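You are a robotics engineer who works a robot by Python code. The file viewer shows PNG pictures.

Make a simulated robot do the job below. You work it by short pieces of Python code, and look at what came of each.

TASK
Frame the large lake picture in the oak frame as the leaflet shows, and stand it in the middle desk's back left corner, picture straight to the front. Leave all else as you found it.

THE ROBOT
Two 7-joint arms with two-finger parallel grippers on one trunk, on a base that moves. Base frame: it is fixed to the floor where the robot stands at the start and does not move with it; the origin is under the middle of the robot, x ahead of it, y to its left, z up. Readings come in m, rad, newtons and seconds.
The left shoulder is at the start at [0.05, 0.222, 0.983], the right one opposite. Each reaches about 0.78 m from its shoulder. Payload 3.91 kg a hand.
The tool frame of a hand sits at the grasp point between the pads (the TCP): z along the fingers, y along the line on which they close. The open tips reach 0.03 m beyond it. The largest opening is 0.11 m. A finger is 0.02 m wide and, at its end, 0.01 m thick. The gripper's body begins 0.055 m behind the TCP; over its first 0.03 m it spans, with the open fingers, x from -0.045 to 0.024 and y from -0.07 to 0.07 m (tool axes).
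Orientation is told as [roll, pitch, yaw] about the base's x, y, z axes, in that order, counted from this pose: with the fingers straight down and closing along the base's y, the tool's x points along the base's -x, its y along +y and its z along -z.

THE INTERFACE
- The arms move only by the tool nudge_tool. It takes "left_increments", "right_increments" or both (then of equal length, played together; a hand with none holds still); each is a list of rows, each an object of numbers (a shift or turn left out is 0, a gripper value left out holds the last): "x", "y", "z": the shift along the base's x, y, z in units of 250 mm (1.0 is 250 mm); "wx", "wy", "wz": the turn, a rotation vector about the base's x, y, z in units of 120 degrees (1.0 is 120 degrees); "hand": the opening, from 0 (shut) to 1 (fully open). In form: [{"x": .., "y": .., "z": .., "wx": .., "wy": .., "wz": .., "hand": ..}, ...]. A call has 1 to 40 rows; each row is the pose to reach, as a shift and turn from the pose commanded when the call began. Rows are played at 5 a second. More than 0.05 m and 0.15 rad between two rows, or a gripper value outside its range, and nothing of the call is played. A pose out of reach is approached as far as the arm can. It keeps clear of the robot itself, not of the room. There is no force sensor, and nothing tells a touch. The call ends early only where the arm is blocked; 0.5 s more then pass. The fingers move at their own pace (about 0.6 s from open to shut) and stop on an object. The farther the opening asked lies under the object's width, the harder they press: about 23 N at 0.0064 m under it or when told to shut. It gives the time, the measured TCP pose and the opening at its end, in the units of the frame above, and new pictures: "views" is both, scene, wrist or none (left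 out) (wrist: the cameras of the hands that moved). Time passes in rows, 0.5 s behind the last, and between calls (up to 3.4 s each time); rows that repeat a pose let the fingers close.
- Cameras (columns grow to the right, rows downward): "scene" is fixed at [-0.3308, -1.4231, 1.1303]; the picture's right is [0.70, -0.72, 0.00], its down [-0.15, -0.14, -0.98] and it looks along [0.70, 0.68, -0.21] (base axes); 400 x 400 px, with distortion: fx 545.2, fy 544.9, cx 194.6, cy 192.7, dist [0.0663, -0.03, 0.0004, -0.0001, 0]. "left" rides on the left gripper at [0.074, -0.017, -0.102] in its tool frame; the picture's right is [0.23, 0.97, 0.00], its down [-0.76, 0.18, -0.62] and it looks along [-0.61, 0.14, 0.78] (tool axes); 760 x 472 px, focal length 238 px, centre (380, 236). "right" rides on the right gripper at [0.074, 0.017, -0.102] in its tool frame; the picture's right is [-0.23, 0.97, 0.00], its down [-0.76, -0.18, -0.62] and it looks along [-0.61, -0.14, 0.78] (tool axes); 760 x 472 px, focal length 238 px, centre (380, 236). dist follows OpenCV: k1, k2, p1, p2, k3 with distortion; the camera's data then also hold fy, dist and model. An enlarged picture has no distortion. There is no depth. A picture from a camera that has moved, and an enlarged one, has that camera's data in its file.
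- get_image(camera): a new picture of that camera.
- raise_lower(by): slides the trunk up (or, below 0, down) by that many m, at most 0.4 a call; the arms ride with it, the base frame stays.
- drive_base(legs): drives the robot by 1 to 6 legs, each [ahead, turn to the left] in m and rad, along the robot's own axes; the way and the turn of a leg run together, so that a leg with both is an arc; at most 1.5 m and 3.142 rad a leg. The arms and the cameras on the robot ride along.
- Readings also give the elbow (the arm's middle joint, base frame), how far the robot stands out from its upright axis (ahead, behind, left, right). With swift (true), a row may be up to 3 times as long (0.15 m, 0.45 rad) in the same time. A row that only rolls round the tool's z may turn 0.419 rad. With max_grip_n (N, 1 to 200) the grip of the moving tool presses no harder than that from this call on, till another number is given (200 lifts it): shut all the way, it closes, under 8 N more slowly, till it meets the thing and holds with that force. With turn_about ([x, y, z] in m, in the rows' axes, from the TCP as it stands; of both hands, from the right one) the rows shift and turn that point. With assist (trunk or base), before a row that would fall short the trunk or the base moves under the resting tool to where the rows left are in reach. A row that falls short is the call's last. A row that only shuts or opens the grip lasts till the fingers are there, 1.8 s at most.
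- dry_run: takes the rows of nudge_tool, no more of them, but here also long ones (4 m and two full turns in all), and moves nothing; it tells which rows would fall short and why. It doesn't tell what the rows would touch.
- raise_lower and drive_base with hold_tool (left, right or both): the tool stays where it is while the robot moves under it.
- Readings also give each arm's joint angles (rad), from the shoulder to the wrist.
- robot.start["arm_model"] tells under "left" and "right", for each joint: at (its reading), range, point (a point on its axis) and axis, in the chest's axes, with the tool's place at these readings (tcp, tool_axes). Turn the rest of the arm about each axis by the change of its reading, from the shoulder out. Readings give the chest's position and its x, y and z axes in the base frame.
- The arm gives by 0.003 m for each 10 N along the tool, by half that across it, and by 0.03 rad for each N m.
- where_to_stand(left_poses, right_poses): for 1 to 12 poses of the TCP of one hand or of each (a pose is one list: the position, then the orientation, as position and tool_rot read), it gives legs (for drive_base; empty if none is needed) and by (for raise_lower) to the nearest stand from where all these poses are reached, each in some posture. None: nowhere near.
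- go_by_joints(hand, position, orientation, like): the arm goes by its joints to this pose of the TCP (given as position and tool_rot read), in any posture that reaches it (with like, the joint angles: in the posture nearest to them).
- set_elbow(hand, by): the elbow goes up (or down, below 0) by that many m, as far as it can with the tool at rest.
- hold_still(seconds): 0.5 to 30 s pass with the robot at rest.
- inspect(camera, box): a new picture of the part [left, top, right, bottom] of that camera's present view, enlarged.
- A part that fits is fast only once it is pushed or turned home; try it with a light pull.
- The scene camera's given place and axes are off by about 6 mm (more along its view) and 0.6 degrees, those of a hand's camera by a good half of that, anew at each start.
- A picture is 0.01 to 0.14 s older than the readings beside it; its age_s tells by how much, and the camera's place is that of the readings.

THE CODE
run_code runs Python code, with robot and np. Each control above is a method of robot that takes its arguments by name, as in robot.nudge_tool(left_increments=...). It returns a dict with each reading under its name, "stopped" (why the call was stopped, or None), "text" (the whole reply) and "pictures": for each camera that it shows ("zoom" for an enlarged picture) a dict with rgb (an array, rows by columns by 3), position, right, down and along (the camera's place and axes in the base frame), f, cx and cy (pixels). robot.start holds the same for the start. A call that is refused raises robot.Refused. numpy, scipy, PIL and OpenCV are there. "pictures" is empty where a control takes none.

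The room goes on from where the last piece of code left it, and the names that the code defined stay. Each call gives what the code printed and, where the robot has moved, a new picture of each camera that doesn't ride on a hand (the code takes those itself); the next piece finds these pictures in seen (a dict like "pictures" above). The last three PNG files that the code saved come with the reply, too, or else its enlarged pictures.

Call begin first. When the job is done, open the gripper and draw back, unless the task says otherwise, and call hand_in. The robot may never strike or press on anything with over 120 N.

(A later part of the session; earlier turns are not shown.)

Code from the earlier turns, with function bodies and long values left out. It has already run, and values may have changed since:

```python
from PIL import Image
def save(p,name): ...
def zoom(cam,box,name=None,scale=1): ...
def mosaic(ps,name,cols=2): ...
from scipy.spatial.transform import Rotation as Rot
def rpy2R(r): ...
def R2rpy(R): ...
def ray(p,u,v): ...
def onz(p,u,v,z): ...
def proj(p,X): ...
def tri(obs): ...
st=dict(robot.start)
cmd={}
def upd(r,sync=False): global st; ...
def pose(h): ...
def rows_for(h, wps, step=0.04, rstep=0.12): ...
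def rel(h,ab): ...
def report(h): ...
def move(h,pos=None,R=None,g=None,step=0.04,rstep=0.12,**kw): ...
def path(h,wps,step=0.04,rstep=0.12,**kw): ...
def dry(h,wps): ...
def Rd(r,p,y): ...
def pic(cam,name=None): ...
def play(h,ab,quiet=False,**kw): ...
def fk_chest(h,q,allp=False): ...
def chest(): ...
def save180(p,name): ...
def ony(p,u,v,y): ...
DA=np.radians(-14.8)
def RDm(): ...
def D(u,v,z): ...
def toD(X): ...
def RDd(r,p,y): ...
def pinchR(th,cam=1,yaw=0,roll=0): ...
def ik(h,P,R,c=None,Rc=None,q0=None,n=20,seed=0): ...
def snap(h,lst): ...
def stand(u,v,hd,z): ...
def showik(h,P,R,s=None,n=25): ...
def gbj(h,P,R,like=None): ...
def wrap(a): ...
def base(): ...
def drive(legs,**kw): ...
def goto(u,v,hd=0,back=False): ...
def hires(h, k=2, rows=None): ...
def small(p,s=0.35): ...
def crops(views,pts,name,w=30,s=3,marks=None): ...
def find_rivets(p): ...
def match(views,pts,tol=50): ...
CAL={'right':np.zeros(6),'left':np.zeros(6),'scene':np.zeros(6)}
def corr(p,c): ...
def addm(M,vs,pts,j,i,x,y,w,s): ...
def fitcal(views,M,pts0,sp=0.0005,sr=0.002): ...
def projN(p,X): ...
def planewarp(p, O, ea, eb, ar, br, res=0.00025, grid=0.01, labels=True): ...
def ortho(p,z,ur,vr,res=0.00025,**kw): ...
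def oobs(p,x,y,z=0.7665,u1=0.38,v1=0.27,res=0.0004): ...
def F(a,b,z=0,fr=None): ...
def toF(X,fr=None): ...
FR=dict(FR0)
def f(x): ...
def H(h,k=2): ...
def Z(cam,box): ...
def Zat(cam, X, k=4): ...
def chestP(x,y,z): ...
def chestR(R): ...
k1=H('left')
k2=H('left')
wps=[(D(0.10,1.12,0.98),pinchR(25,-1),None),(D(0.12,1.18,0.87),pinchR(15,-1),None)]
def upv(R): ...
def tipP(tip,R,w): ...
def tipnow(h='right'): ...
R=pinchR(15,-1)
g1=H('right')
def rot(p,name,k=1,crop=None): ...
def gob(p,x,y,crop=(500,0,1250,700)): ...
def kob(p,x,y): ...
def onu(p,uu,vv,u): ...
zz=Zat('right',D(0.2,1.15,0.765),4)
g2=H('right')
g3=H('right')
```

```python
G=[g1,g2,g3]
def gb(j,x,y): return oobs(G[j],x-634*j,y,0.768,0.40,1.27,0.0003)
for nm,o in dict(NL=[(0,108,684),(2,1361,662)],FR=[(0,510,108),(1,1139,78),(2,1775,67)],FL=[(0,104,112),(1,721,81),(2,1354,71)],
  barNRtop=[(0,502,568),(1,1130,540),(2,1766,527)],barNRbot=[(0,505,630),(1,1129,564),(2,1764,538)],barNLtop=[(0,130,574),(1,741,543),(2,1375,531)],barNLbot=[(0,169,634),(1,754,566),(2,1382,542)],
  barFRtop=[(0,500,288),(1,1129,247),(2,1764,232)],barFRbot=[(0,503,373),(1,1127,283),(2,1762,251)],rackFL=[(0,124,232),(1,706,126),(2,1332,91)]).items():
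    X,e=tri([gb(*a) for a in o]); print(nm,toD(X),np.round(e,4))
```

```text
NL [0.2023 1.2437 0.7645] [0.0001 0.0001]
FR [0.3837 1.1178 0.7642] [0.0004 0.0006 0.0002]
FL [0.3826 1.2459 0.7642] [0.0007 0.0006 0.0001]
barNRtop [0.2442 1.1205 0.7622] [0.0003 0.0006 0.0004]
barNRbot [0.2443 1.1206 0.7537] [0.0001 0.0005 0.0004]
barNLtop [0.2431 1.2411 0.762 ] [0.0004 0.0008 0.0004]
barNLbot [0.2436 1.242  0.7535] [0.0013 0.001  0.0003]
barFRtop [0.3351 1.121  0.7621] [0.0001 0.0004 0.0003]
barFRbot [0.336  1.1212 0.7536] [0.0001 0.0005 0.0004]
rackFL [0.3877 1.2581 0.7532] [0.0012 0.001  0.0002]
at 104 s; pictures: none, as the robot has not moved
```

```python
def ik_near(h,P,R,s,q0):
    sol=ik(h,P,R,s[0],s[1],q0=np.array(q0,float),n=1); return sol[0] if sol else None
def pressR(tilt,yaw,roll=0): # tilt from vertical, pointing along yaw
    return RDd(0,-tilt,yaw)@Rot.from_euler('z',roll,degrees=True).as_matrix()
vs_=1.181; res=[]
for u in(-0.36,-0.30,-0.25):
  for dv in(0.0,0.08,0.16):
    for hd in(-15,0):
      for z in(1.05,1.13):
        s=stand(u,vs_+dv,hd,z); R=pinchR(18,-1)
        a=ik_near('right',tipP(D(0.18,vs_,0.768),R,.07),R,s,[1.0,0.7,-1.4,2.0,-0.2,-1.4,0.1])
        Rl=pressR(35,-15); b=ik_near('left',D(0.37,vs_+.02,0.76)-0.03*Rl[:,2],Rl,s,[1.3,0.3,-1.2,1.1,1.2,-1.3,0.6])
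        if a and b: print(u,dv,hd,z,'R',a[0].round(2),toD(a[1]).round(2),'%.2f'%a[2],'L',b[0].round(2),toD(b[1]).round(2),'%.2f'%b[2])
kk=H('left'); save180(small(kk,0.6),'a.png')
```

```text
-0.36 0.0 -15 1.05 R [ 1.01 -0.01 -1.59  1.5  -0.24 -1.27 -0.05] [-0.12  0.91  0.89] 0.39 L [ 1.21  0.43 -1.24  0.98  0.87 -1.01  0.61] [0.03 1.42 0.96] 0.83
-0.36 0.0 -15 1.13 R [ 0.89 -0.05 -1.66  1.29 -0.4  -1.14  0.09] [-0.14  0.93  0.94] 0.35 L [ 1.11  0.34 -1.26  0.78  0.84 -0.82  0.57] [0.02 1.39 1.01] 0.74
-0.36 0.08 -15 1.05 R [ 1.03  0.23 -1.57  1.68 -0.23 -1.2  -0.05] [-0.14  0.92  0.9 ] 0.64 L [ 1.29  0.18 -1.34  0.71  0.9  -0.96  0.64] [0.03 1.42 0.97] 0.58
-0.36 0.08 -15 1.13 R [ 0.9   0.19 -1.63  1.47 -0.41 -1.07  0.09] [-0.15  0.94  0.95] 0.59 L [ 1.19  0.01 -1.3   0.35  0.91 -0.74  0.5 ] [0.01 1.37 1.02] 0.31
-0.3 0.0 -15 1.05 R [ 0.95  0.04 -1.63  1.73 -0.31 -1.45 -0.06] [-0.07  0.9   0.87] 0.44 L [ 1.15  0.58 -1.26  1.37  0.78 -1.12  0.83] [0.07 1.46 0.95] 0.88
-0.3 0.0 -15 1.13 R [ 0.77  0.03 -1.64  1.52 -0.51 -1.28  0.02] [-0.11  0.91  0.91] 0.43 L [ 1.01  0.51 -1.26  1.21  0.67 -0.96  0.83] [0.06 1.45 0.99] 0.92
-0.3 0.0 0 1.05 R [ 0.93  0.29 -1.59  1.92 -0.34 -1.63 -0.  ] [-0.02  0.89  0.87] 0.37 L [ 1.25  0.14 -1.36  0.96  0.86 -1.01  0.64] [0.03 1.43 0.96] 0.54
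-0.3 0.0 0 1.13 R [ 0.77  0.27 -1.62  1.72 -0.5  -1.48  0.1 ] [-0.05  0.9   0.92] 0.53 L [ 1.14  0.06 -1.4   0.75  0.83 -0.82  0.61] [0.02 1.4  1.01] 0.46
-0.3 0.08 -15 1.05 R [ 0.92  0.31 -1.56  1.9  -0.32 -1.34 -0.1 ] [-0.1   0.91  0.87] 0.61 L [ 1.21  0.35 -1.32  1.17  0.75 -1.13  0.9 ] [0.09 1.47 0.95] 0.75
-0.3 0.08 -15 1.13 R [ 0.81  0.28 -1.65  1.7  -0.49 -1.22  0.06] [-0.12  0.92  0.93] 0.68 L [ 1.1   0.28 -1.36  1.    0.67 -0.95  0.91] [0.07 1.46 1.  ] 0.68
-0.3 0.08 0 1.05 R [ 0.91  0.57 -1.57  2.1  -0.35 -1.53  0.02] [-0.04  0.89  0.89] 0.41 L [ 1.29 -0.14 -1.4   0.65  0.88 -0.96  0.65] [0.03 1.42 0.97] 0.26
-0.3 0.16 -15 1.05 R [ 0.95  0.56 -1.55  2.01 -0.29 -1.19 -0.06] [-0.14  0.92  0.9 ] 0.51 L [ 1.28  0.07 -1.39  0.84  0.78 -1.08  0.9 ] [0.08 1.47 0.97] 0.47
-0.3 0.16 -15 1.13 R [ 0.83  0.52 -1.61  1.8  -0.5  -1.08  0.09] [-0.15  0.94  0.95] 0.72 L [ 1.17 -0.04 -1.44  0.59  0.76 -0.87  0.87] [0.06 1.44 1.02] 0.36
-0.25 0.0 -15 1.05 R [ 0.87  0.07 -1.66  1.88 -0.39 -1.58 -0.1 ] [-0.04  0.89  0.86] 0.43 L [ 1.09  0.67 -1.26  1.62  0.71 -1.22  0.97] [0.11 1.49 0.94] 0.79
-0.25 0.0 -15 1.13 R [ 0.68  0.08 -1.67  1.68 -0.59 -1.39 -0.01] [-0.08  0.9   0.9 ] 0.48 L [ 0.96  0.61 -1.29  1.47  0.58 -1.05  1.  ] [0.1  1.48 0.99] 0.95
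-0.25 0.0 0 1.05 R [ 0.83  0.28 -1.61  2.05 -0.44 -1.76 -0.04] [0.02 0.89 0.85] 0.25 L [ 1.19  0.27 -1.35  1.29  0.76 -1.13  0.82] [0.07 1.46 0.95] 0.67
-0.25 0.0 0 1.13 R [ 0.71  0.28 -1.68  1.84 -0.57 -1.61  0.1 ] [-0.01  0.89  0.91] 0.40 L [ 1.07  0.21 -1.4   1.14  0.66 -0.96  0.82] [0.06 1.45 0.99] 0.62
-0.25 0.08 -15 1.05 R [ 0.89  0.35 -1.63  2.06 -0.38 -1.48 -0.08] [-0.07  0.9   0.87] 0.45 L [ 1.15  0.43 -1.32  1.44  0.67 -1.25  1.04] [0.13 1.5  0.94] 0.76
-0.25 0.08 -15 1.13 R [ 0.71  0.34 -1.65  1.85 -0.58 -1.31  0.01] [-0.1   0.91  0.91] 0.66 L [ 1.03  0.37 -1.35  1.29  0.56 -1.09  1.06] [0.12 1.49 0.99] 0.77
-0.25 0.08 0 1.05 R [ 0.83  0.58 -1.62  2.23 -0.45 -1.66 -0.  ] [-0.01  0.89  0.87] 0.28 L [ 1.24  0.02 -1.41  1.07  0.75 -1.12  0.88] [0.08 1.47 0.96] 0.42
-0.25 0.08 0 1.13 R [ 0.71  0.56 -1.68  2.01 -0.6  -1.53  0.15] [-0.03  0.9   0.93] 0.48 L [ 1.12 -0.04 -1.46  0.88  0.67 -0.94  0.87] [0.07 1.45 1.  ] 0.36
-0.25 0.16 -15 1.05 R [ 0.89  0.63 -1.59  2.17 -0.37 -1.3  -0.06] [-0.11  0.91  0.89] 0.34 L [ 1.22  0.16 -1.38  1.16  0.68 -1.22  1.07] [0.13 1.5  0.95] 0.57
-0.25 0.16 -15 1.13 R [ 0.75  0.59 -1.64  1.95 -0.58 -1.18  0.09] [-0.13  0.92  0.94] 0.56 L [ 1.1   0.1  -1.42  0.99  0.59 -1.05  1.08] [0.12 1.48 1.  ] 0.51
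-0.25 0.16 0 1.05 R [ 0.82  0.9  -1.61  2.35 -0.47 -1.47  0.08] [-0.05  0.9   0.91] 0.17 L [ 1.31 -0.3  -1.51  0.66  0.85 -1.01  0.86] [0.07 1.46 0.98] 0.10
at 104 s; pictures: a.png
```

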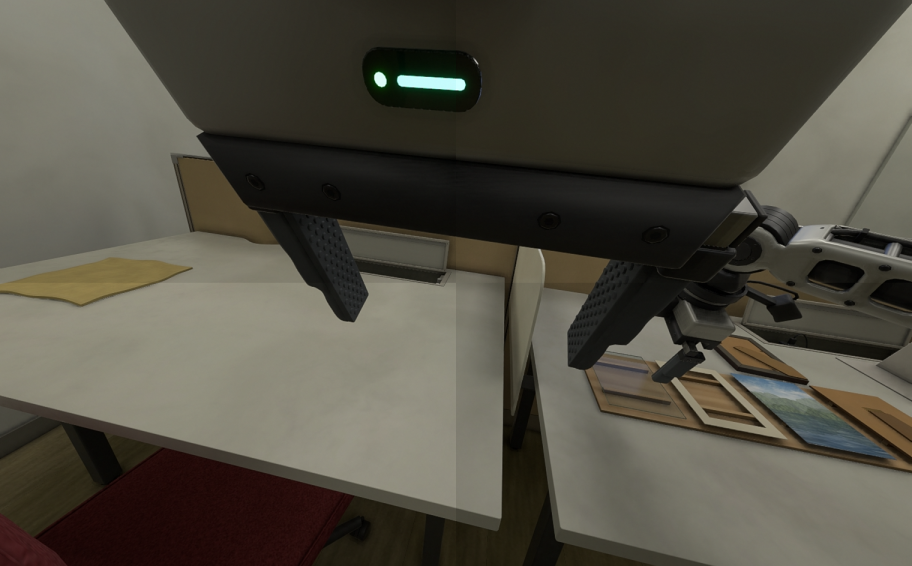

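```python
def kkz(x,y,z): return toD(onz(kk,1520-x/0.6,944-y/0.6,z))
print('desk corner L',kkz(557,529,.751),'left desk corner',kkz(501,519,.751),'seat',kkz(352,496,.47),kkz(300,566,.47),'wheel',kkz(362,530,.03))
print('div foot',toD(onz(k1,1048,238,.751)),toD(onz(k1,886,565,.751)))
print('div',[toD(tri([(k1,1243,520),(kk,1520-540/0.6,944-252/0.6)])[0])])
print('back corner',toD(onz(g1,500+229,700-384,.751)))
sc=corr(pic('scene'),CAL['scene'])
def onv(p,uu,vv,v):
    o,d=ray(p,uu,vv); o_=toD(o); d_=RDm().T@d; return o_+d_*(v-o_[1])/d_[1]
for x,y in [(78,135),(92,115),(190,109),(199,163)]: print(onv(sc,x,y,1.34))
print('leg',toD(onz(sc,92,368,0)),toD(onz(sc,78,337,0)))
```

```text
desk corner L [-0.0082  1.3613  0.751 ] left desk corner [-0.0127  1.4263  0.751 ] seat [0.1245 1.6966 0.47  ] [0.0021 1.7259 0.47  ] wheel [0.2789 1.7609 0.03  ]
div foot [0.2203 1.3624 0.751 ] [0.6774 1.3688 0.751 ]
div [array([0.2554, 1.3985, 0.9844])]
back corner [0.7723 1.3675 0.751 ]
[0.2295 1.34   0.9178]
[0.2895 1.34   0.9906]
[0.7259 1.34   0.9959]
[0.7676 1.34   0.7607]
leg [0.2034 1.2503 0.    ] [0.2452 1.535  0.    ]
at 104 s; pictures: none, as the robot has not moved
```

```python
def carry_right(th=25):
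    c,Rc=chest(); return move('right',chestP(0.46,-0.22,-0.05),Rc@RDm().T@pinchR(th,-1))
move('right',D(0.12,1.12,0.98),pinchR(40,-1))
carry_right()
move('left',chestP(0.42,0.26,0.0),chestR(Rd(0,-30,0)))
upd(robot.raise_lower(by=0.03),True)
goto(-0.30,1.20,-15)
```

```text
right pos [0.6894 0.1569 0.981 ] rpy [-50.    0.1  75.2] open 0.1102 err mm [-1.7 -0.3  1. ] deg [-0.   0.1  0. ] j [ 1.3   0.42 -1.17  1.76  0.48 -1.78 -0.26] elbow [0.4587, -0.0655, 1.0165]
right pos [0.5934 0.0472 1.0308] rpy [-65.3   0.1  93.3] open 0.1102 err mm [ 0.3 -0.1 -1.3] deg [-0.  -0.3  0.2] j [ 1.16  1.11 -0.99  2.44  0.54 -1.44 -0.37] elbow [0.3379, -0.2286, 1.0326]
left pos [0.5278 0.5261 1.0833] rpy [  0.1 -30.4   3.2] open 0.1099 err mm [0.9 1.4 1.4] deg [ 0.1 -0.4  0. ] j [ 1.62  1.09 -0.99  2.11  1.45 -1.81  0.95] elbow [0.2991, 0.7314, 1.1003]
base u,v,hd -0.304 1.193 -15.7 odo [0.301, 0.3426, -0.534] chest [0.2998, 0.3361, 1.1099] t 115.2
at 115 s; pictures: scene
```

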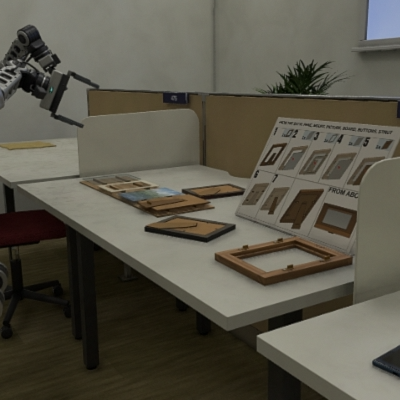

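```python
RL=pinchR(65,1)
def contactP(X,R): # TCP for closed fingers whose lower outer tip edge is at X
    return np.array(X)-0.03*R[:,2]+0.01*upv(R)
wl=[(D(0.20,1.20,1.02),pinchR(60,1),0.0),(contactP(D(0.368,1.17,0.83),RL),RL,0.0)]
dry('left',wl)
R=pinchR(18,-1)
wr=[(D(0.12,1.02,0.98),pinchR(25,-1),0.05),(D(0.12,1.12,0.90),pinchR(20,-1),0.05)]
dry('right',wr)
print(toD(pose('right')[0]),toD(pose('left')[0]))
```

```text
every row is in reach
every row is in reach
[0.0787 0.8559 1.0608] [0.1711 1.3337 1.1142]
at 115 s; pictures: scene
```

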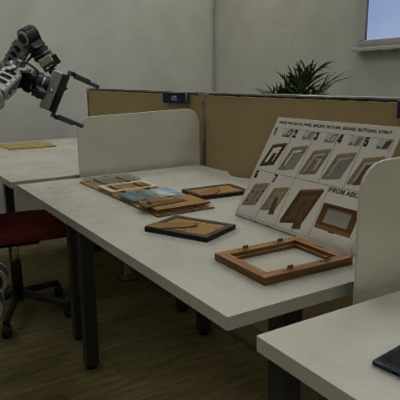

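```python
path('right',wr)
move('right',D(0.15,1.18,0.88),pinchR(30,-1))
g4=H('right')
move('right',tipP(D(0.16,1.181,0.785),R,0.05),R,step=0.025)
g5=H('right')
path('left',[wl[0],(contactP(D(0.35,1.16,0.90),RL),RL,0.0)])
k3=H('left')
mosaic([ortho(k,0.7645,(0.18,0.40),(1.08,1.27),0.0003) for k in (g4,g5,k3)],'a.png',3)
rot(k3,'b.png',1,(200,0,1300,700))
```

```text
right pos [0.6914 0.1598 0.9011] rpy [-70.   -0.1  74.9] open 0.0505 err mm [0.3 2.6 1.1] deg [ 0.1 -0.  -0.3] j [ 0.91  0.29 -1.53  2.07 -0.27 -1.5  -0.19] elbow [0.397, -0.0536, 0.9321]
right pos [0.7366 0.2058 0.8791] rpy [-60.    0.1  74.9] open 0.0505 err mm [ 1.2 -1.7 -0.9] deg [-0.1  0.  -0.3] j [ 0.92  0.06 -1.46  1.8  -0.07 -1.5  -0.27] elbow [0.4357, 0.0001, 0.9288]
right pos [0.725  0.2119 0.8182] rpy [-72.    0.2  75.2] open 0.0505 err mm [-0.3  0.6  0.2] deg [-0.2  0.  -0. ] j [ 0.81  0.09 -1.66  1.69 -0.46 -1.38 -0.02] elbow [0.41, 0.0069, 0.9023]
left pos [0.9207 0.1353 0.93  ] rpy [  24.8    0.2 -105. ] open 0.0001 err mm [ 0.5 -2.7 -1.4] deg [ 0.2  0.2 -0.2] j [ 1.46  0.33 -1.41  1.09  1.05 -1.41 -0.53] elbow [0.7425, 0.4262, 1.0892]
at 124 s; pictures: scene, a.png, b.png
```

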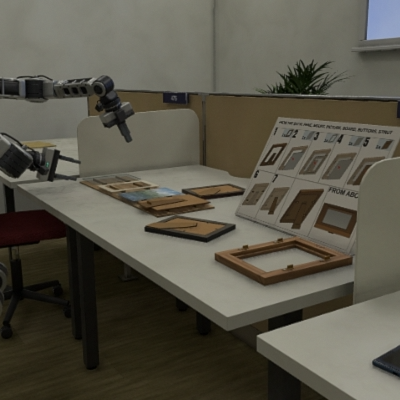

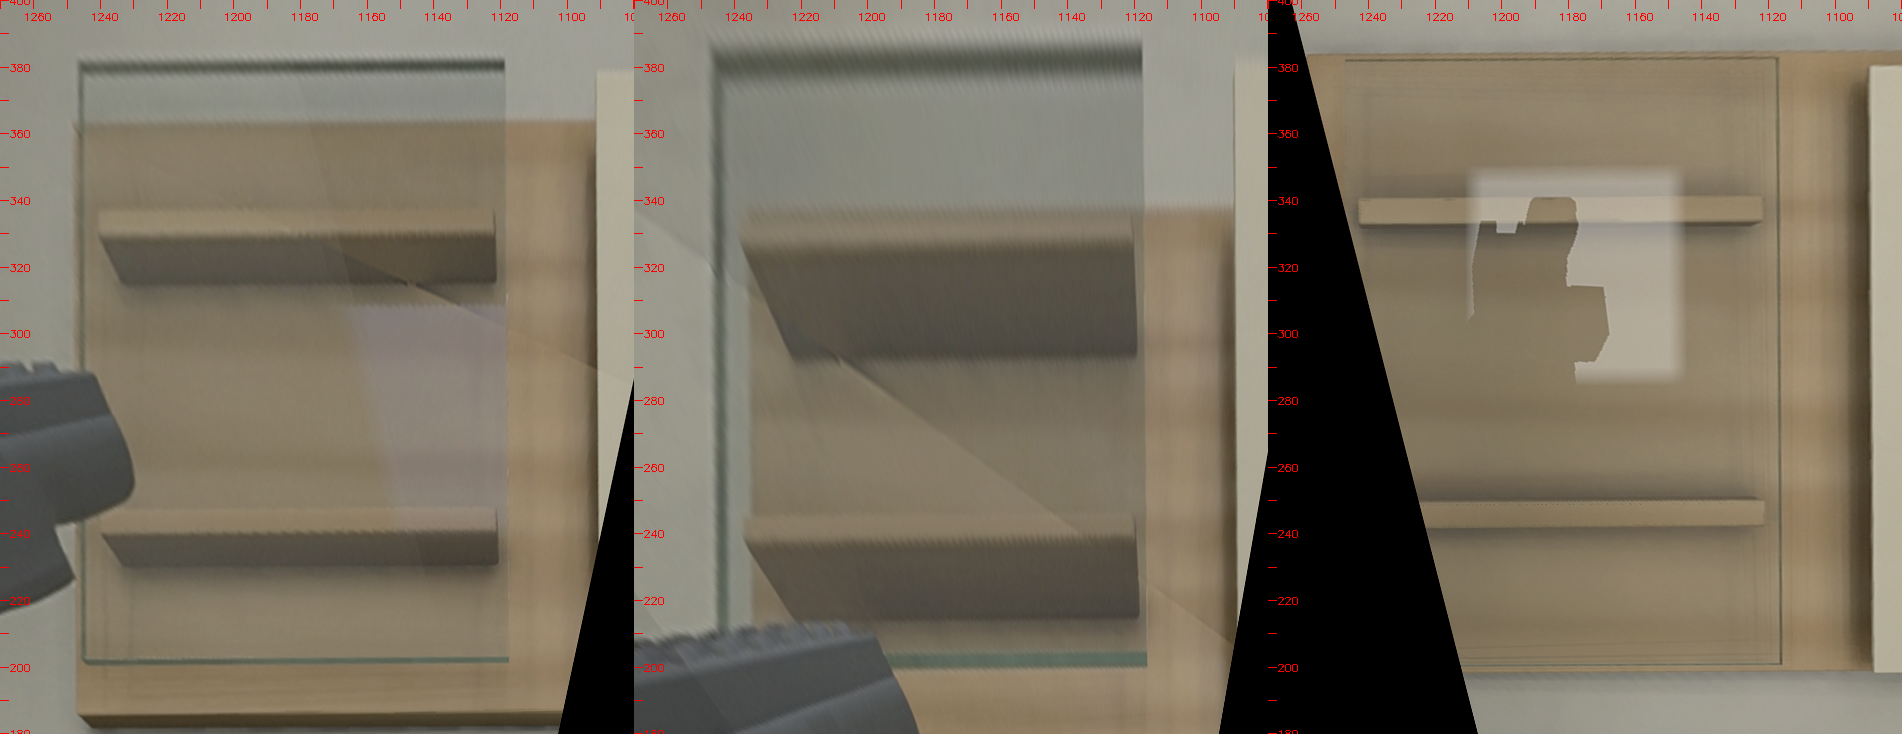

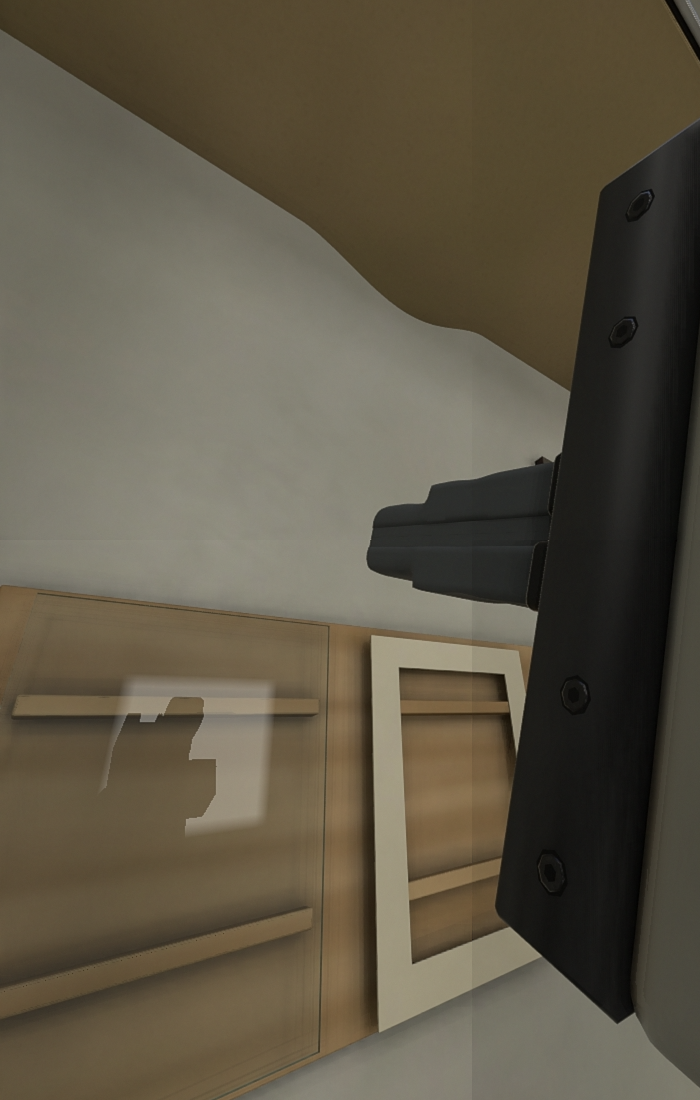

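```python
def settle(h,P,R=None,n=2,tol=0.0006,**kw):
    # go to P and correct the remaining error by the readings
    R=cmd[h][1] if R is None else R
    ok=move(h,P,R,quiet=True,**kw)
    return ok
move('left',contactP(D(0.368,1.170,0.80),RL),RL,step=0.025)
move('left',contactP(D(0.368,1.170,0.770),RL),RL,step=0.01)
def rview(name,h='right',X=None,k=2.5):
    z=Zat(h,X,k); rot(z,name,-1 if h=='right' else 1); return z
z=rview('a.png','right',D(0.25,1.18,0.775))
zs=Zat('scene',D(0.28,1.18,0.80),5); save(small(zs,2),'b.png')
z=rview('c.png','left',D(0.34,1.18,0.765))
```

```text
left pos [0.9396 0.1414 0.829 ] rpy [  24.9    0.1 -105. ] open 0.0001 err mm [-0.6 -1.7 -2.4] deg [ 0.1  0.1 -0.2] j [ 1.3   0.28 -1.44  0.91  0.97 -1.2  -0.59] elbow [0.7301, 0.4139, 1.0375]
left pos [0.9392 0.141  0.7993] rpy [  24.9    0.1 -105. ] open 0.0001 err mm [-1.  -2.1 -2.1] deg [ 0.1  0.1 -0.2] j [ 1.25  0.25 -1.44  0.84  0.94 -1.14 -0.6 ] elbow [0.7253, 0.4071, 1.0243]
at 126 s; pictures: scene, a.png, b.png, c.png
```

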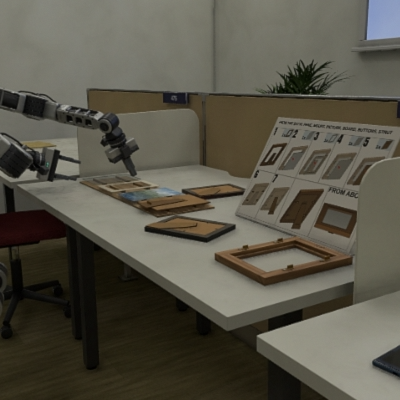

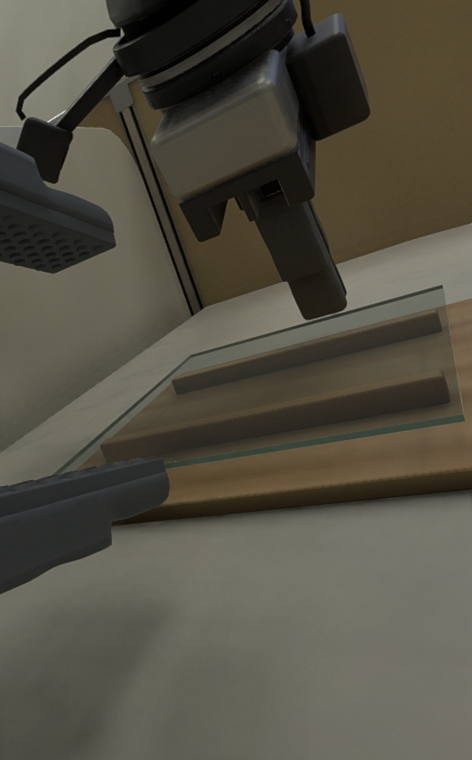

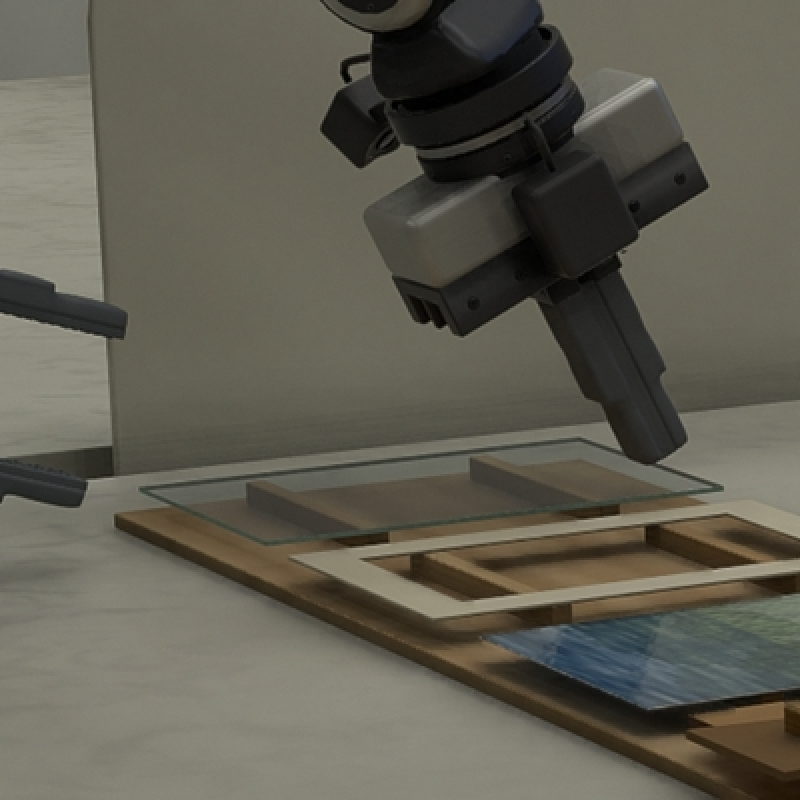

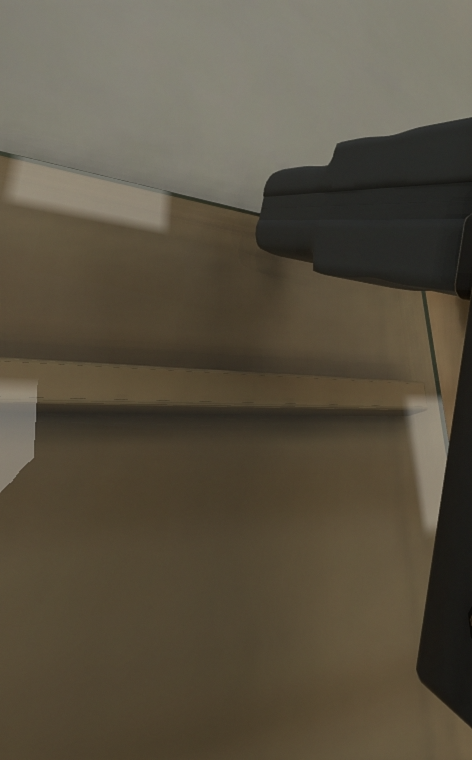

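```python
def jog(h,du=0,dv=0,dz=0,g=None,step=0.002,**kw):
    return move(h,cmd[h][0]+RDm()@np.array([du,dv,dz]),None,g,step=step,**kw)
ims=[]
for dz in(-0.004,-0.002):
    jog('left',dz=dz)
    ims.append(small(Zat('scene',D(0.27,1.18,0.79),5),2))
mosaic(ims,'a.png')
```

```text
left pos [0.9401 0.1399 0.7959] rpy [  24.9    0.1 -105. ] open 0.0001 err mm [-0.1 -3.2 -1.5] deg [ 0.1  0.1 -0.2] j [ 1.25  0.24 -1.44  0.83  0.94 -1.13 -0.6 ] elbow [0.7223, 0.409, 1.0242]
left pos [0.9404 0.1411 0.7944] rpy [  25.1   -0.1 -104.8] open 0.0001 err mm [ 0.2 -2.  -1. ] deg [-0.1 -0.1  0. ] j [ 1.24  0.24 -1.44  0.83  0.94 -1.12 -0.6 ] elbow [0.7232, 0.4068, 1.0241]
at 127 s; pictures: scene, a.png
```

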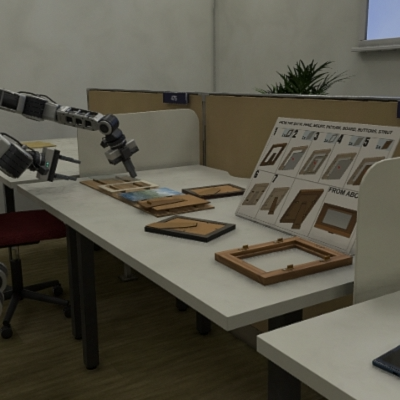

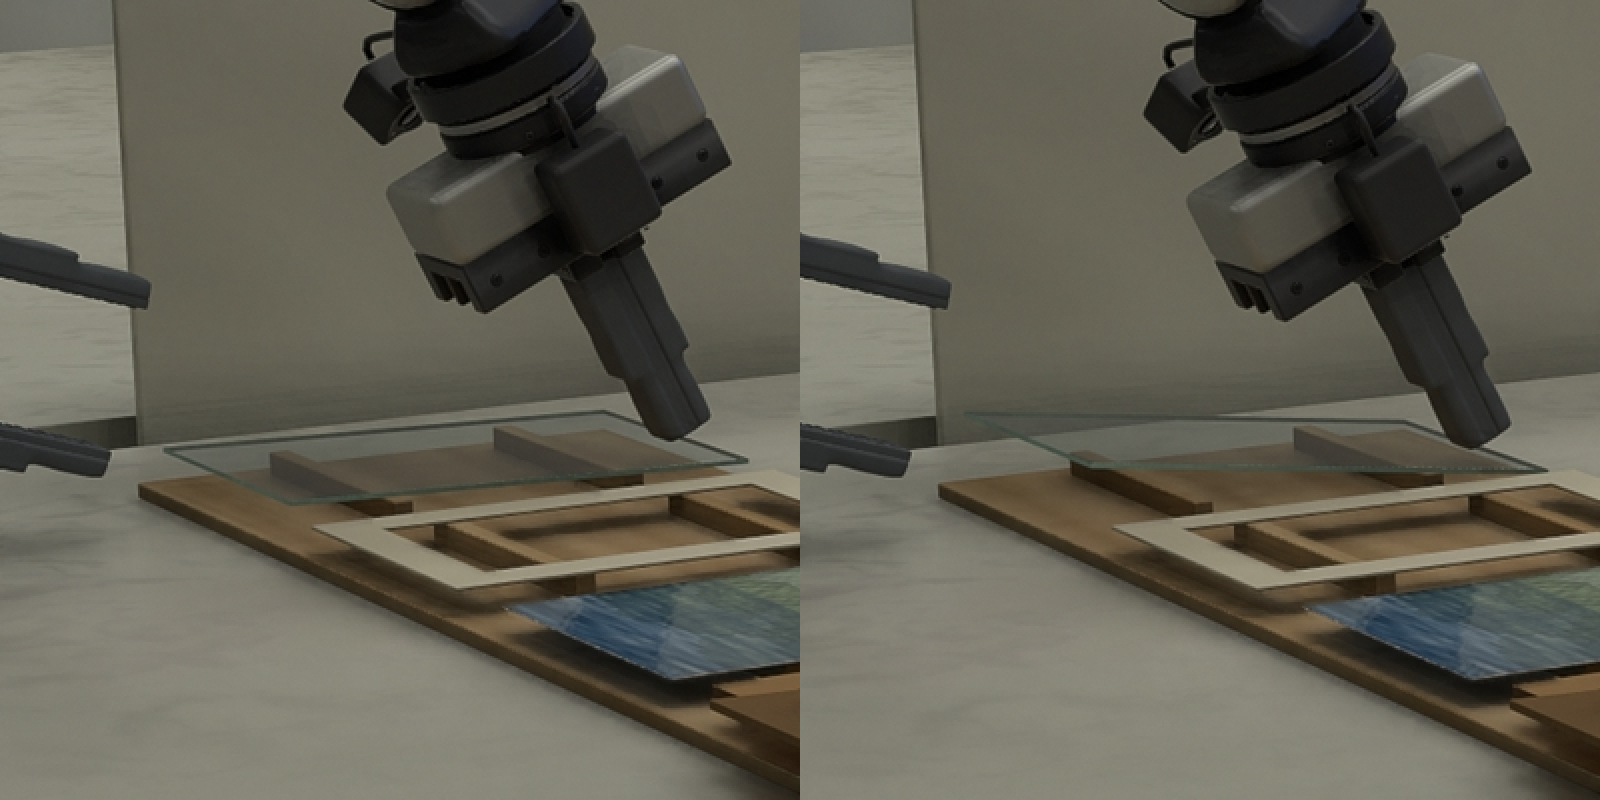

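```python
jog('left',dz=-0.001)
R=pinchR(18,-1)
move('right',tipP(D(0.197,1.1815,0.7690),R,0.05),R,step=0.01)
print(toD(tipnow()))
save(small(Zat('scene',D(0.24,1.18,0.79),6),2),'a.png')
z=rview('b.png','right',D(0.21,1.17,0.775),3)
```

```text
left pos [0.9401 0.1412 0.7935] rpy [  24.9    0.  -104.9] open 0.0001 err mm [-0.1 -1.9 -0.9] deg [ 0.   0.1 -0.1] j [ 1.24  0.24 -1.44  0.83  0.94 -1.12 -0.6 ] elbow [0.7232, 0.4068, 1.0241]
right pos [0.7623 0.2027 0.8021] rpy [-72.    0.2  75.2] open 0.0505 err mm [1.1 0.4 0.1] deg [-0.2  0.  -0. ] j [ 0.82  0.03 -1.64  1.49 -0.46 -1.24  0.03] elbow [0.4228, 0.0191, 0.9089]
[0.1979 1.1821 0.7688]
at 129 s; pictures: scene, a.png, b.png
```

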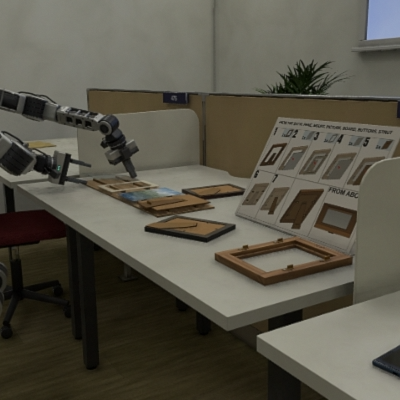

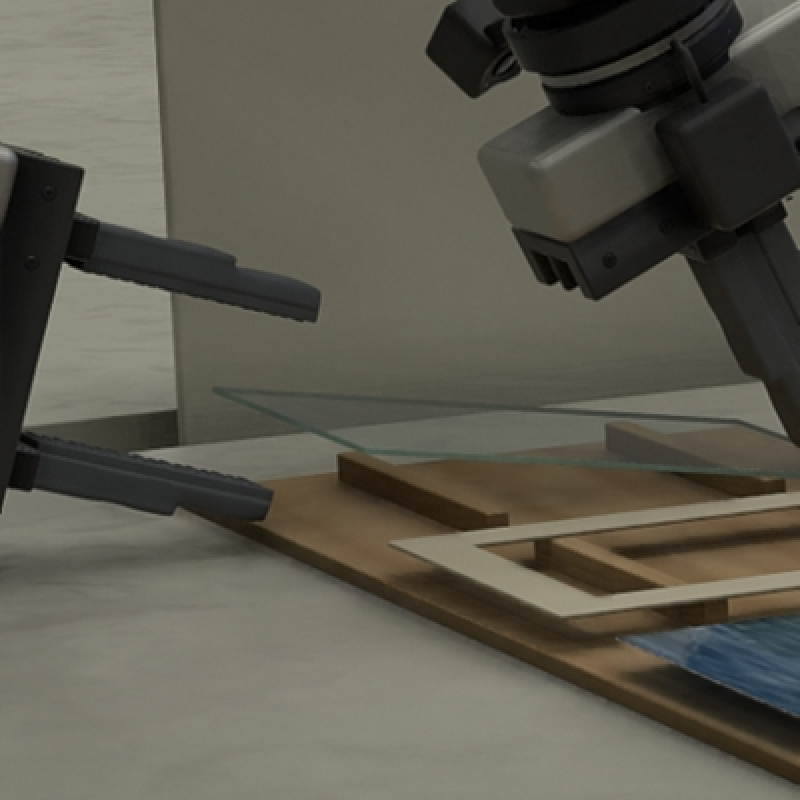

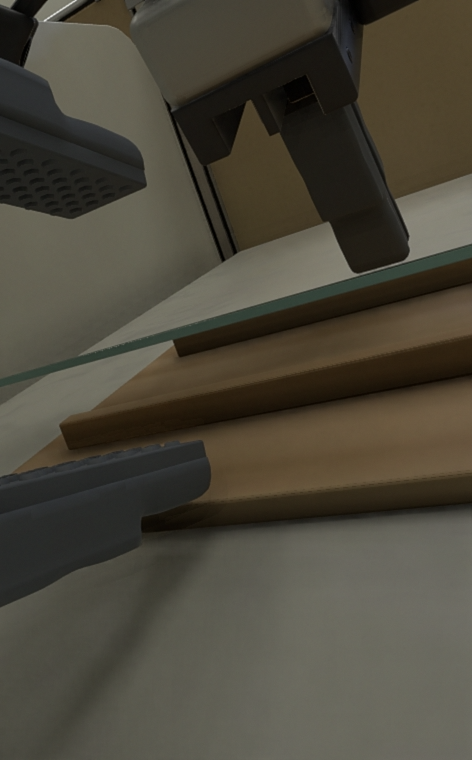

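```python
move('right',tipP(D(0.2235,1.1812,0.7690),R,0.05),R,step=0.006)
jog('right',dz=0.004)
jog('left',dz=0.006,step=0.001,quiet=True)
jog('left',dz=0.06,step=0.02)
save(small(Zat('scene',D(0.26,1.18,0.79),5),2),'a.png')
k4=H('left'); save(ortho(k4,0.778,(0.16,0.40),(1.08,1.27),0.0003),'b.png')
```

```text
right pos [0.7857 0.1956 0.8022] rpy [-72.    0.2  75.2] open 0.0505 err mm [-1.   0.4  0.2] deg [-0.2  0.  -0. ] j [ 0.84  0.   -1.61  1.4  -0.44 -1.17  0.03] elbow [0.4316, 0.0257, 0.9188]
right pos [0.7857 0.1958 0.8066] rpy [-72.1   0.1  75.2] open 0.0505 err mm [-1.   0.6  0.6] deg [-0.1 -0.1  0. ] j [ 0.85  0.   -1.61  1.41 -0.43 -1.17  0.02] elbow [0.4313, 0.0216, 0.9184]
left pos [0.9405 0.1413 0.8622] rpy [  24.9    0.2 -104.9] open 0.0001 err mm [ 0.3 -1.8  1.8] deg [ 0.2  0.  -0.1] j [ 1.36  0.3  -1.44  0.96  1.   -1.25 -0.58] elbow [0.7342, 0.4162, 1.0542]
at 134 s; pictures: scene, a.png, b.png
```

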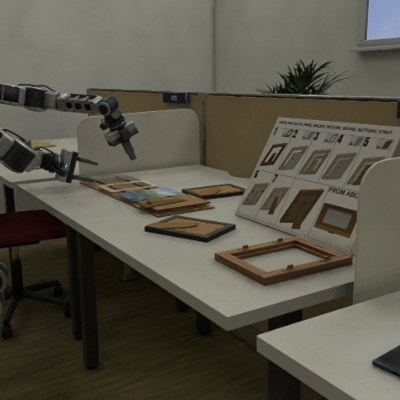

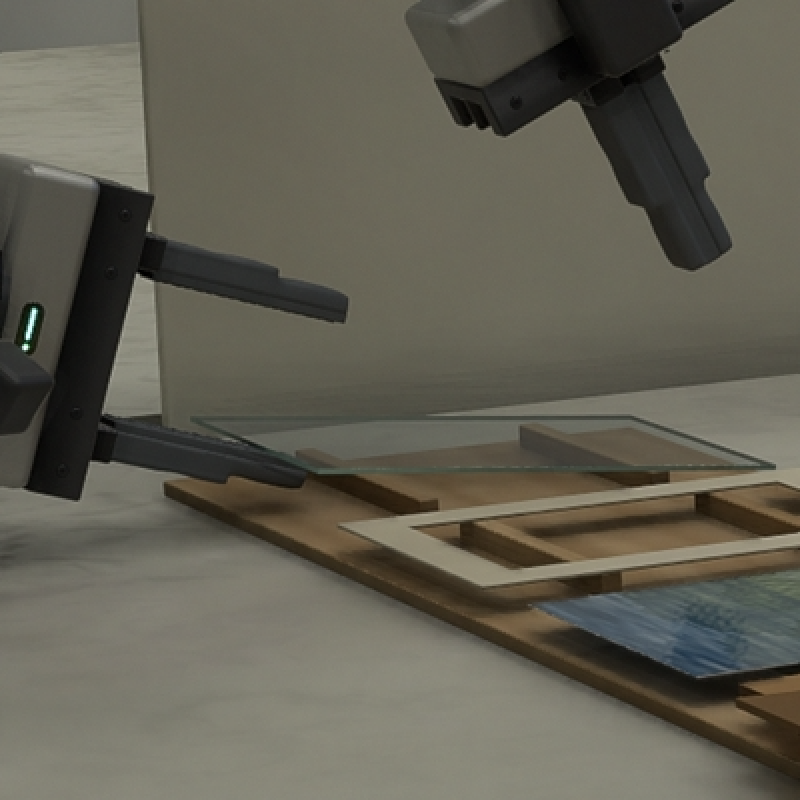

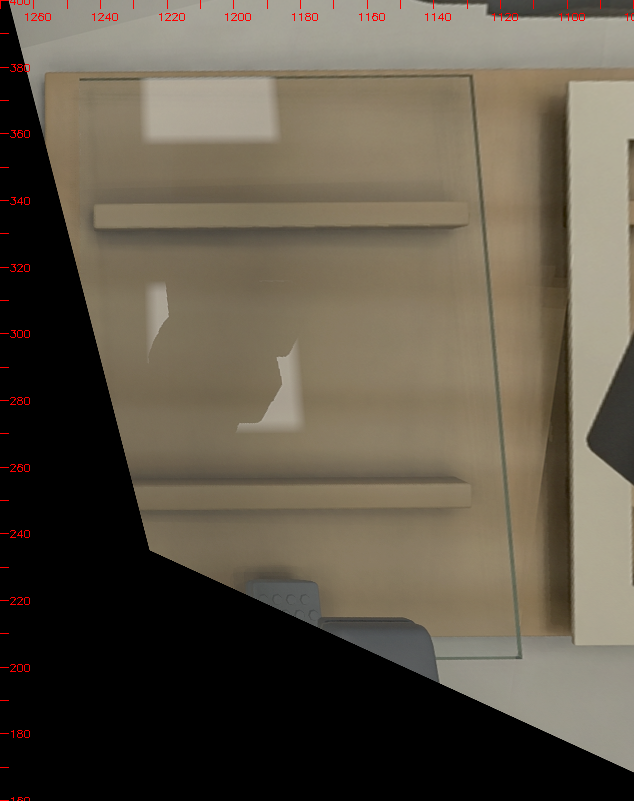

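```python
def close_lift(h,R,tip0,tip1,w0,w1,n=9):
    ab=[]
    for i in range(1,n+1):
        s=i/n; w=w0+(w1-w0)*s; ab.append((tipP(tip0+(tip1-tip0)*s,R,w),R,w))
    return play(h,ab)
tip0=cmd['right'][0]+0.03*R[:,2]-0.025*upv(R)
close_lift('right',R,tip0,tip0+RDm()@np.array([0.0055,0,0.028]),0.05,0.010)
save(small(Zat('scene',D(0.28,1.18,0.79),5),2),'a.png')
play('right',[(cmd['right'][0],R,0.0)]*2)
save(small(Zat('scene',D(0.28,1.18,0.79),5),2),'b.png')
```

```text
right pos [0.7853 0.1969 0.8157] rpy [-72.1   0.1  75.2] open 0.0094 err mm [-0.7  1.5  0.7] deg [-0.1 -0.1 -0. ] j [ 0.87  0.01 -1.61  1.44 -0.4  -1.19  0.01] elbow [0.431, 0.022, 0.9222]
right pos [0.7853 0.1968 0.8155] rpy [-72.1   0.1  75.2] open 0.0013 err mm [-0.7  1.4  0.5] deg [-0.1 -0.1 -0. ] j [ 0.87  0.01 -1.61  1.44 -0.4  -1.19  0.01] elbow [0.431, 0.022, 0.9222]
at 137 s; pictures: scene, a.png, b.png
```

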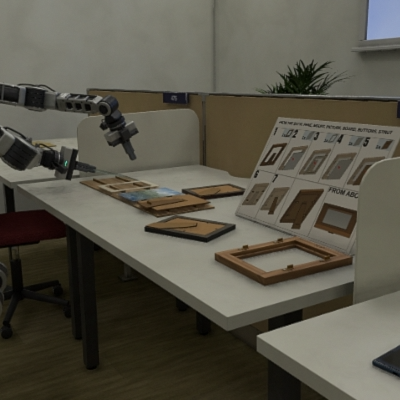

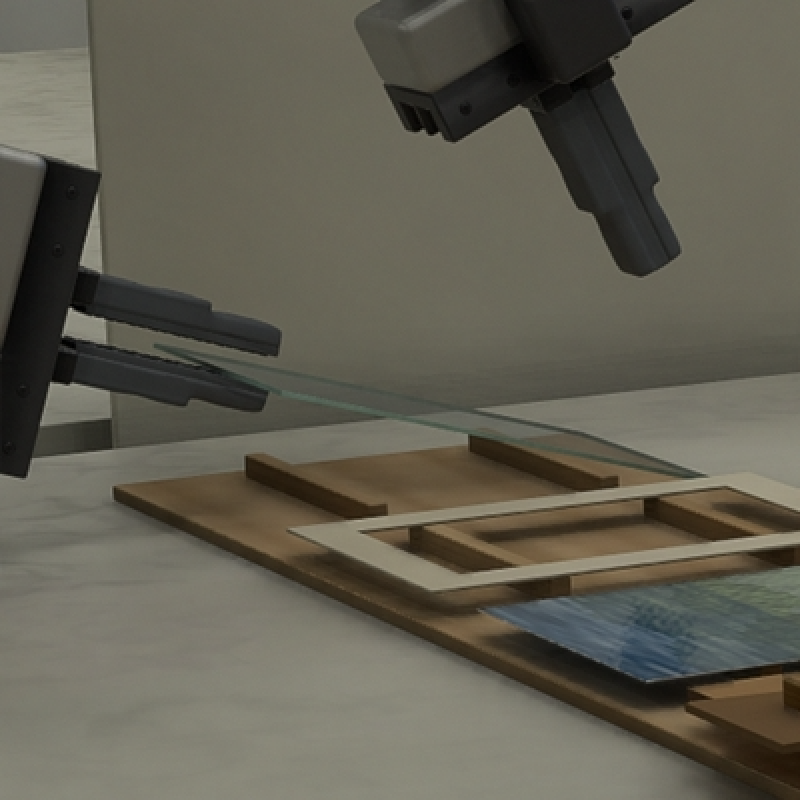

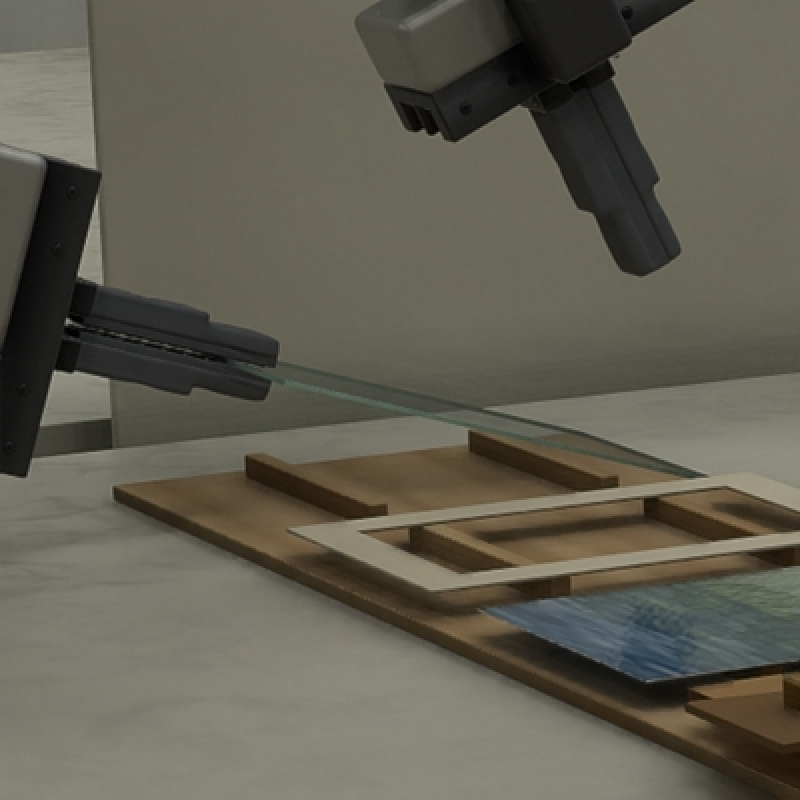

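```python
path('left',[(D(0.30,1.19,1.00),RL,0.0),(D(0.20,1.25,1.08),pinchR(60,1),0.0)])
jog('right',dz=0.04,step=0.008)
save(small(Zat('scene',D(0.28,1.18,0.81),5),2),'a.png')
k5=H('left'); rot(k5,'b.png',1,(200,0,1300,700))
g6=H('right'); rot(g6,'c.png',-1,(400,0,1200,700))
```

```text
left pos [0.8031 0.261  1.0805] rpy [  29.9   -0.2 -104.9] open 0.0001 err mm [ 1.4 -1.4  0.5] deg [-0.2  0.2 -0.1] j [ 1.71  0.77 -1.29  1.96  1.28 -1.8  -0.2 ] elbow [0.7466, 0.556, 1.1518]
right pos [0.7855 0.1965 0.8561] rpy [-72.    0.1  75.2] open 0.0013 err mm [-0.5  1.1  1.1] deg [-0.1  0.  -0. ] j [ 0.92  0.03 -1.56  1.55 -0.33 -1.26 -0.08] elbow [0.4392, 0.0116, 0.9341]
at 140 s; pictures: scene, a.png, b.png, c.png
```

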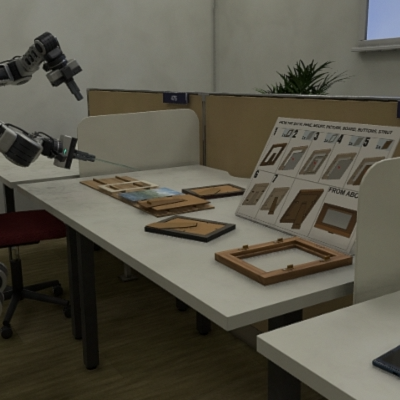

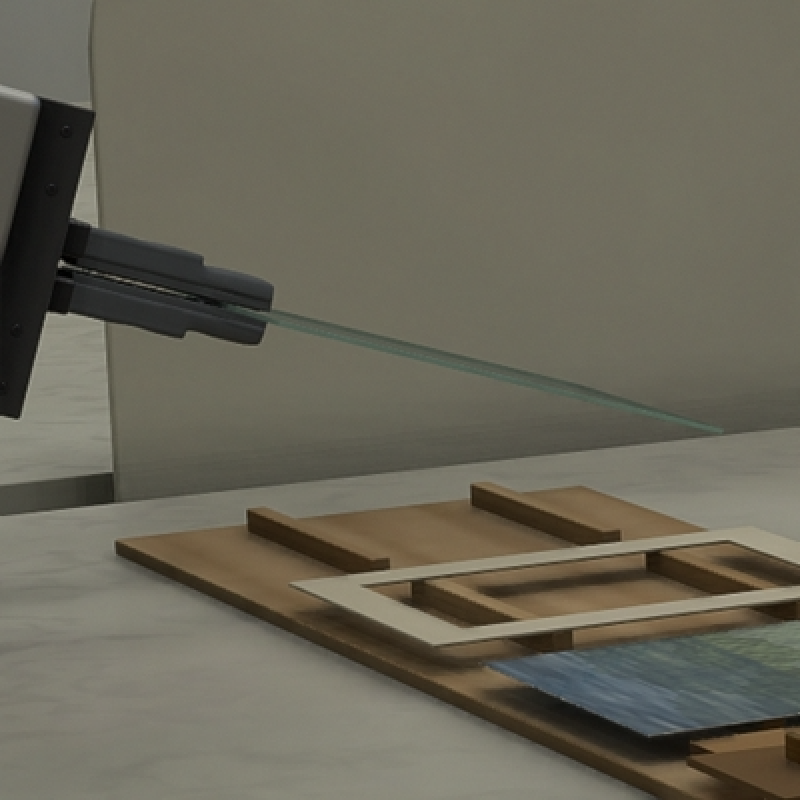

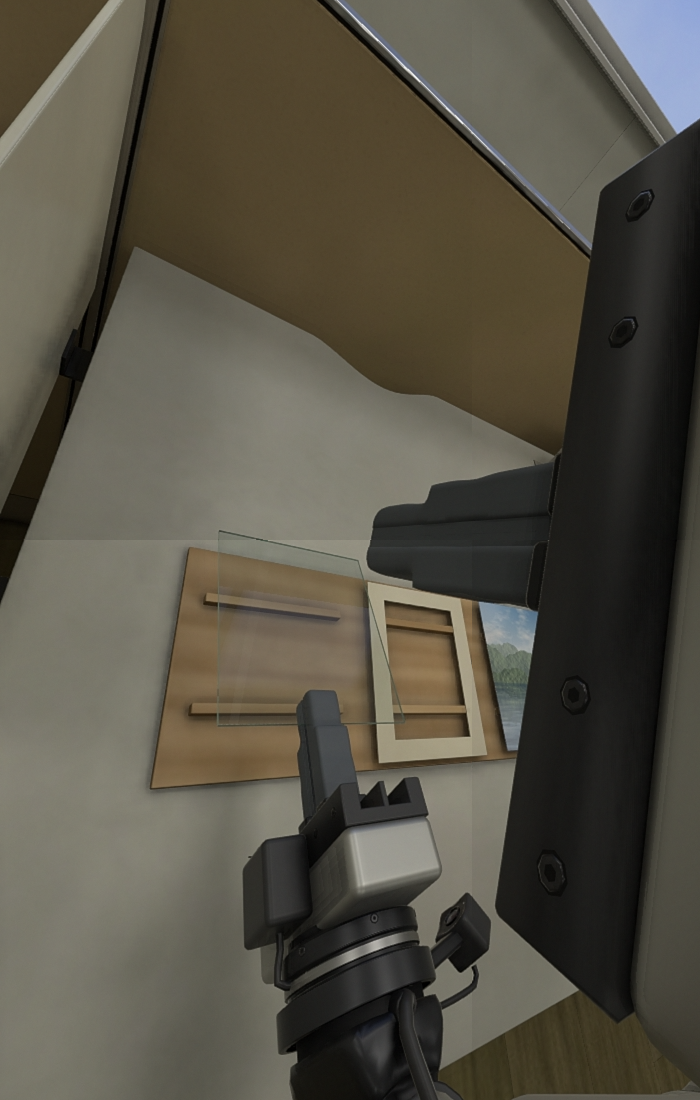

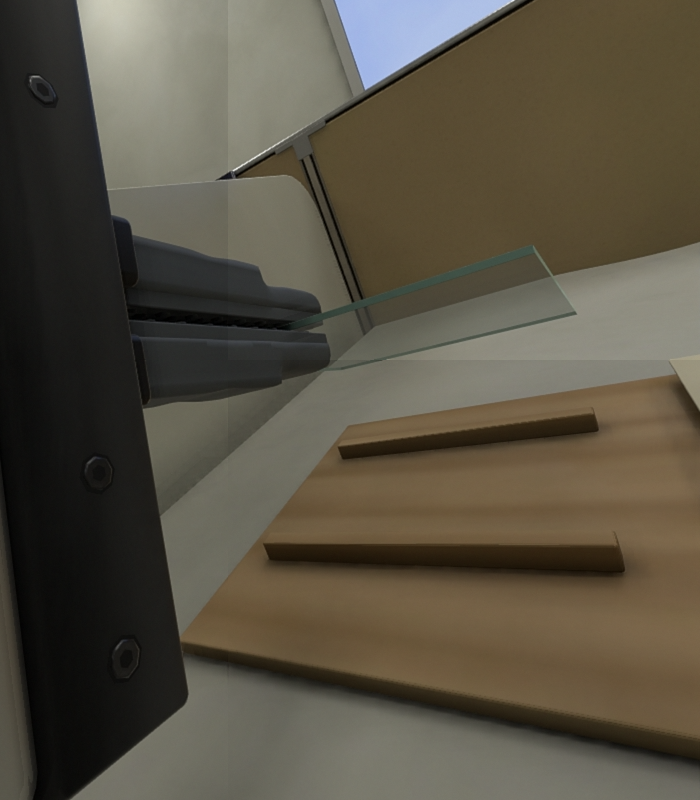

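```python
move('right',D(0.17,1.12,0.95),pinchR(15,-1),step=0.025)
carry_right(10)
move('left',chestP(0.42,0.26,0.0),chest()[1]@RDm().T@pinchR(55,1))
upd(robot.raise_lower(by=0.03),True)
goto(-0.33,0.33,-12)
```

```text
right pos [0.7379 0.1454 0.9496] rpy [-74.8  -0.1  75.4] open 0.0013 err mm [-1.6  1.  -0.4] deg [0.2 0.2 0.2] j [ 1.03  0.26 -1.46  1.97 -0.2  -1.42 -0.21] elbow [0.4184, -0.0553, 0.9655]
right pos [ 0.5828 -0.0793  1.0656] rpy [-80.    0.2  59.5] open 0.0013 err mm [-1.8  4.9  0.2] deg [-0.1  0.1  0. ] j [ 1.11  1.15 -1.15  2.51  0.1  -1.35 -0.19] elbow [0.2064, -0.1715, 1.0606]
left pos [0.7943 0.3463 1.1113] rpy [  35.1    0.  -120.7] open 0.0001 err mm [ 1.1 -1.8 -2. ] deg [-0.  -0.1 -0.2] j [ 1.72  1.15 -1.14  2.18  1.42 -1.68 -0.59] elbow [0.706, 0.6614, 1.1436]
base u,v,hd -0.331 0.316 -11.8 odo [0.048, -0.5007, -0.461] chest [0.0496, -0.5053, 1.1437] t 157.1
at 157 s; pictures: scene
```

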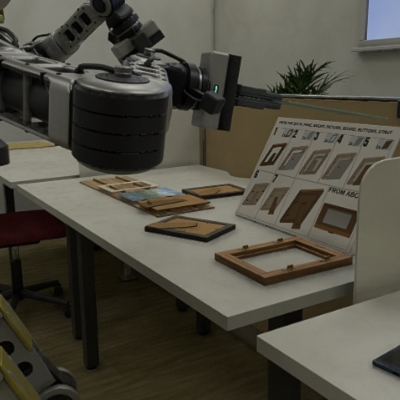

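```python
def RF(th,cam=-1,roll=0,yaw=0):
    # tool rotation in the frame's axes; roll>0 lifts the left side
    R=pinchR(th,cam,np.degrees(FR['yaw']-DA)+yaw)
    return Rot.from_rotvec(R[:,2]*np.radians(roll)).as_matrix()@R
Ls=0.189
def farP(a,b,z,R): return F(a,b,z)-Ls*R[:,2]
upd(robot.raise_lower(by=-0.04),True)
R=RF(18)
wr=[(D(0.10,0.16,1.02),RF(12),None),(farP(0.075,0,0.10,R),R,None),(farP(0.080,0,0.025,R),R,None)]
dry('right',wr)
wl=[(D(0.18,0.30,1.03),pinchR(65,1),None),(D(0.28,0.13,0.95),pinchR(70,1),None)]
dry('left',wl)
```

```text
every row is in reach
left hand would fall short: row 6 (row 6: the arm is stretched; short by 0.015 m and 0.0 rad; no clear posture reaches the last pose from here; it does with the base 0.1 m ahead and 0.0 to the left; it does with the tool turned by [-0.14, -0.506, 0.0] rad about the base axes; with assist the robot looks for a place from which the rows are in reach)
at 158 s; pictures: scene
```

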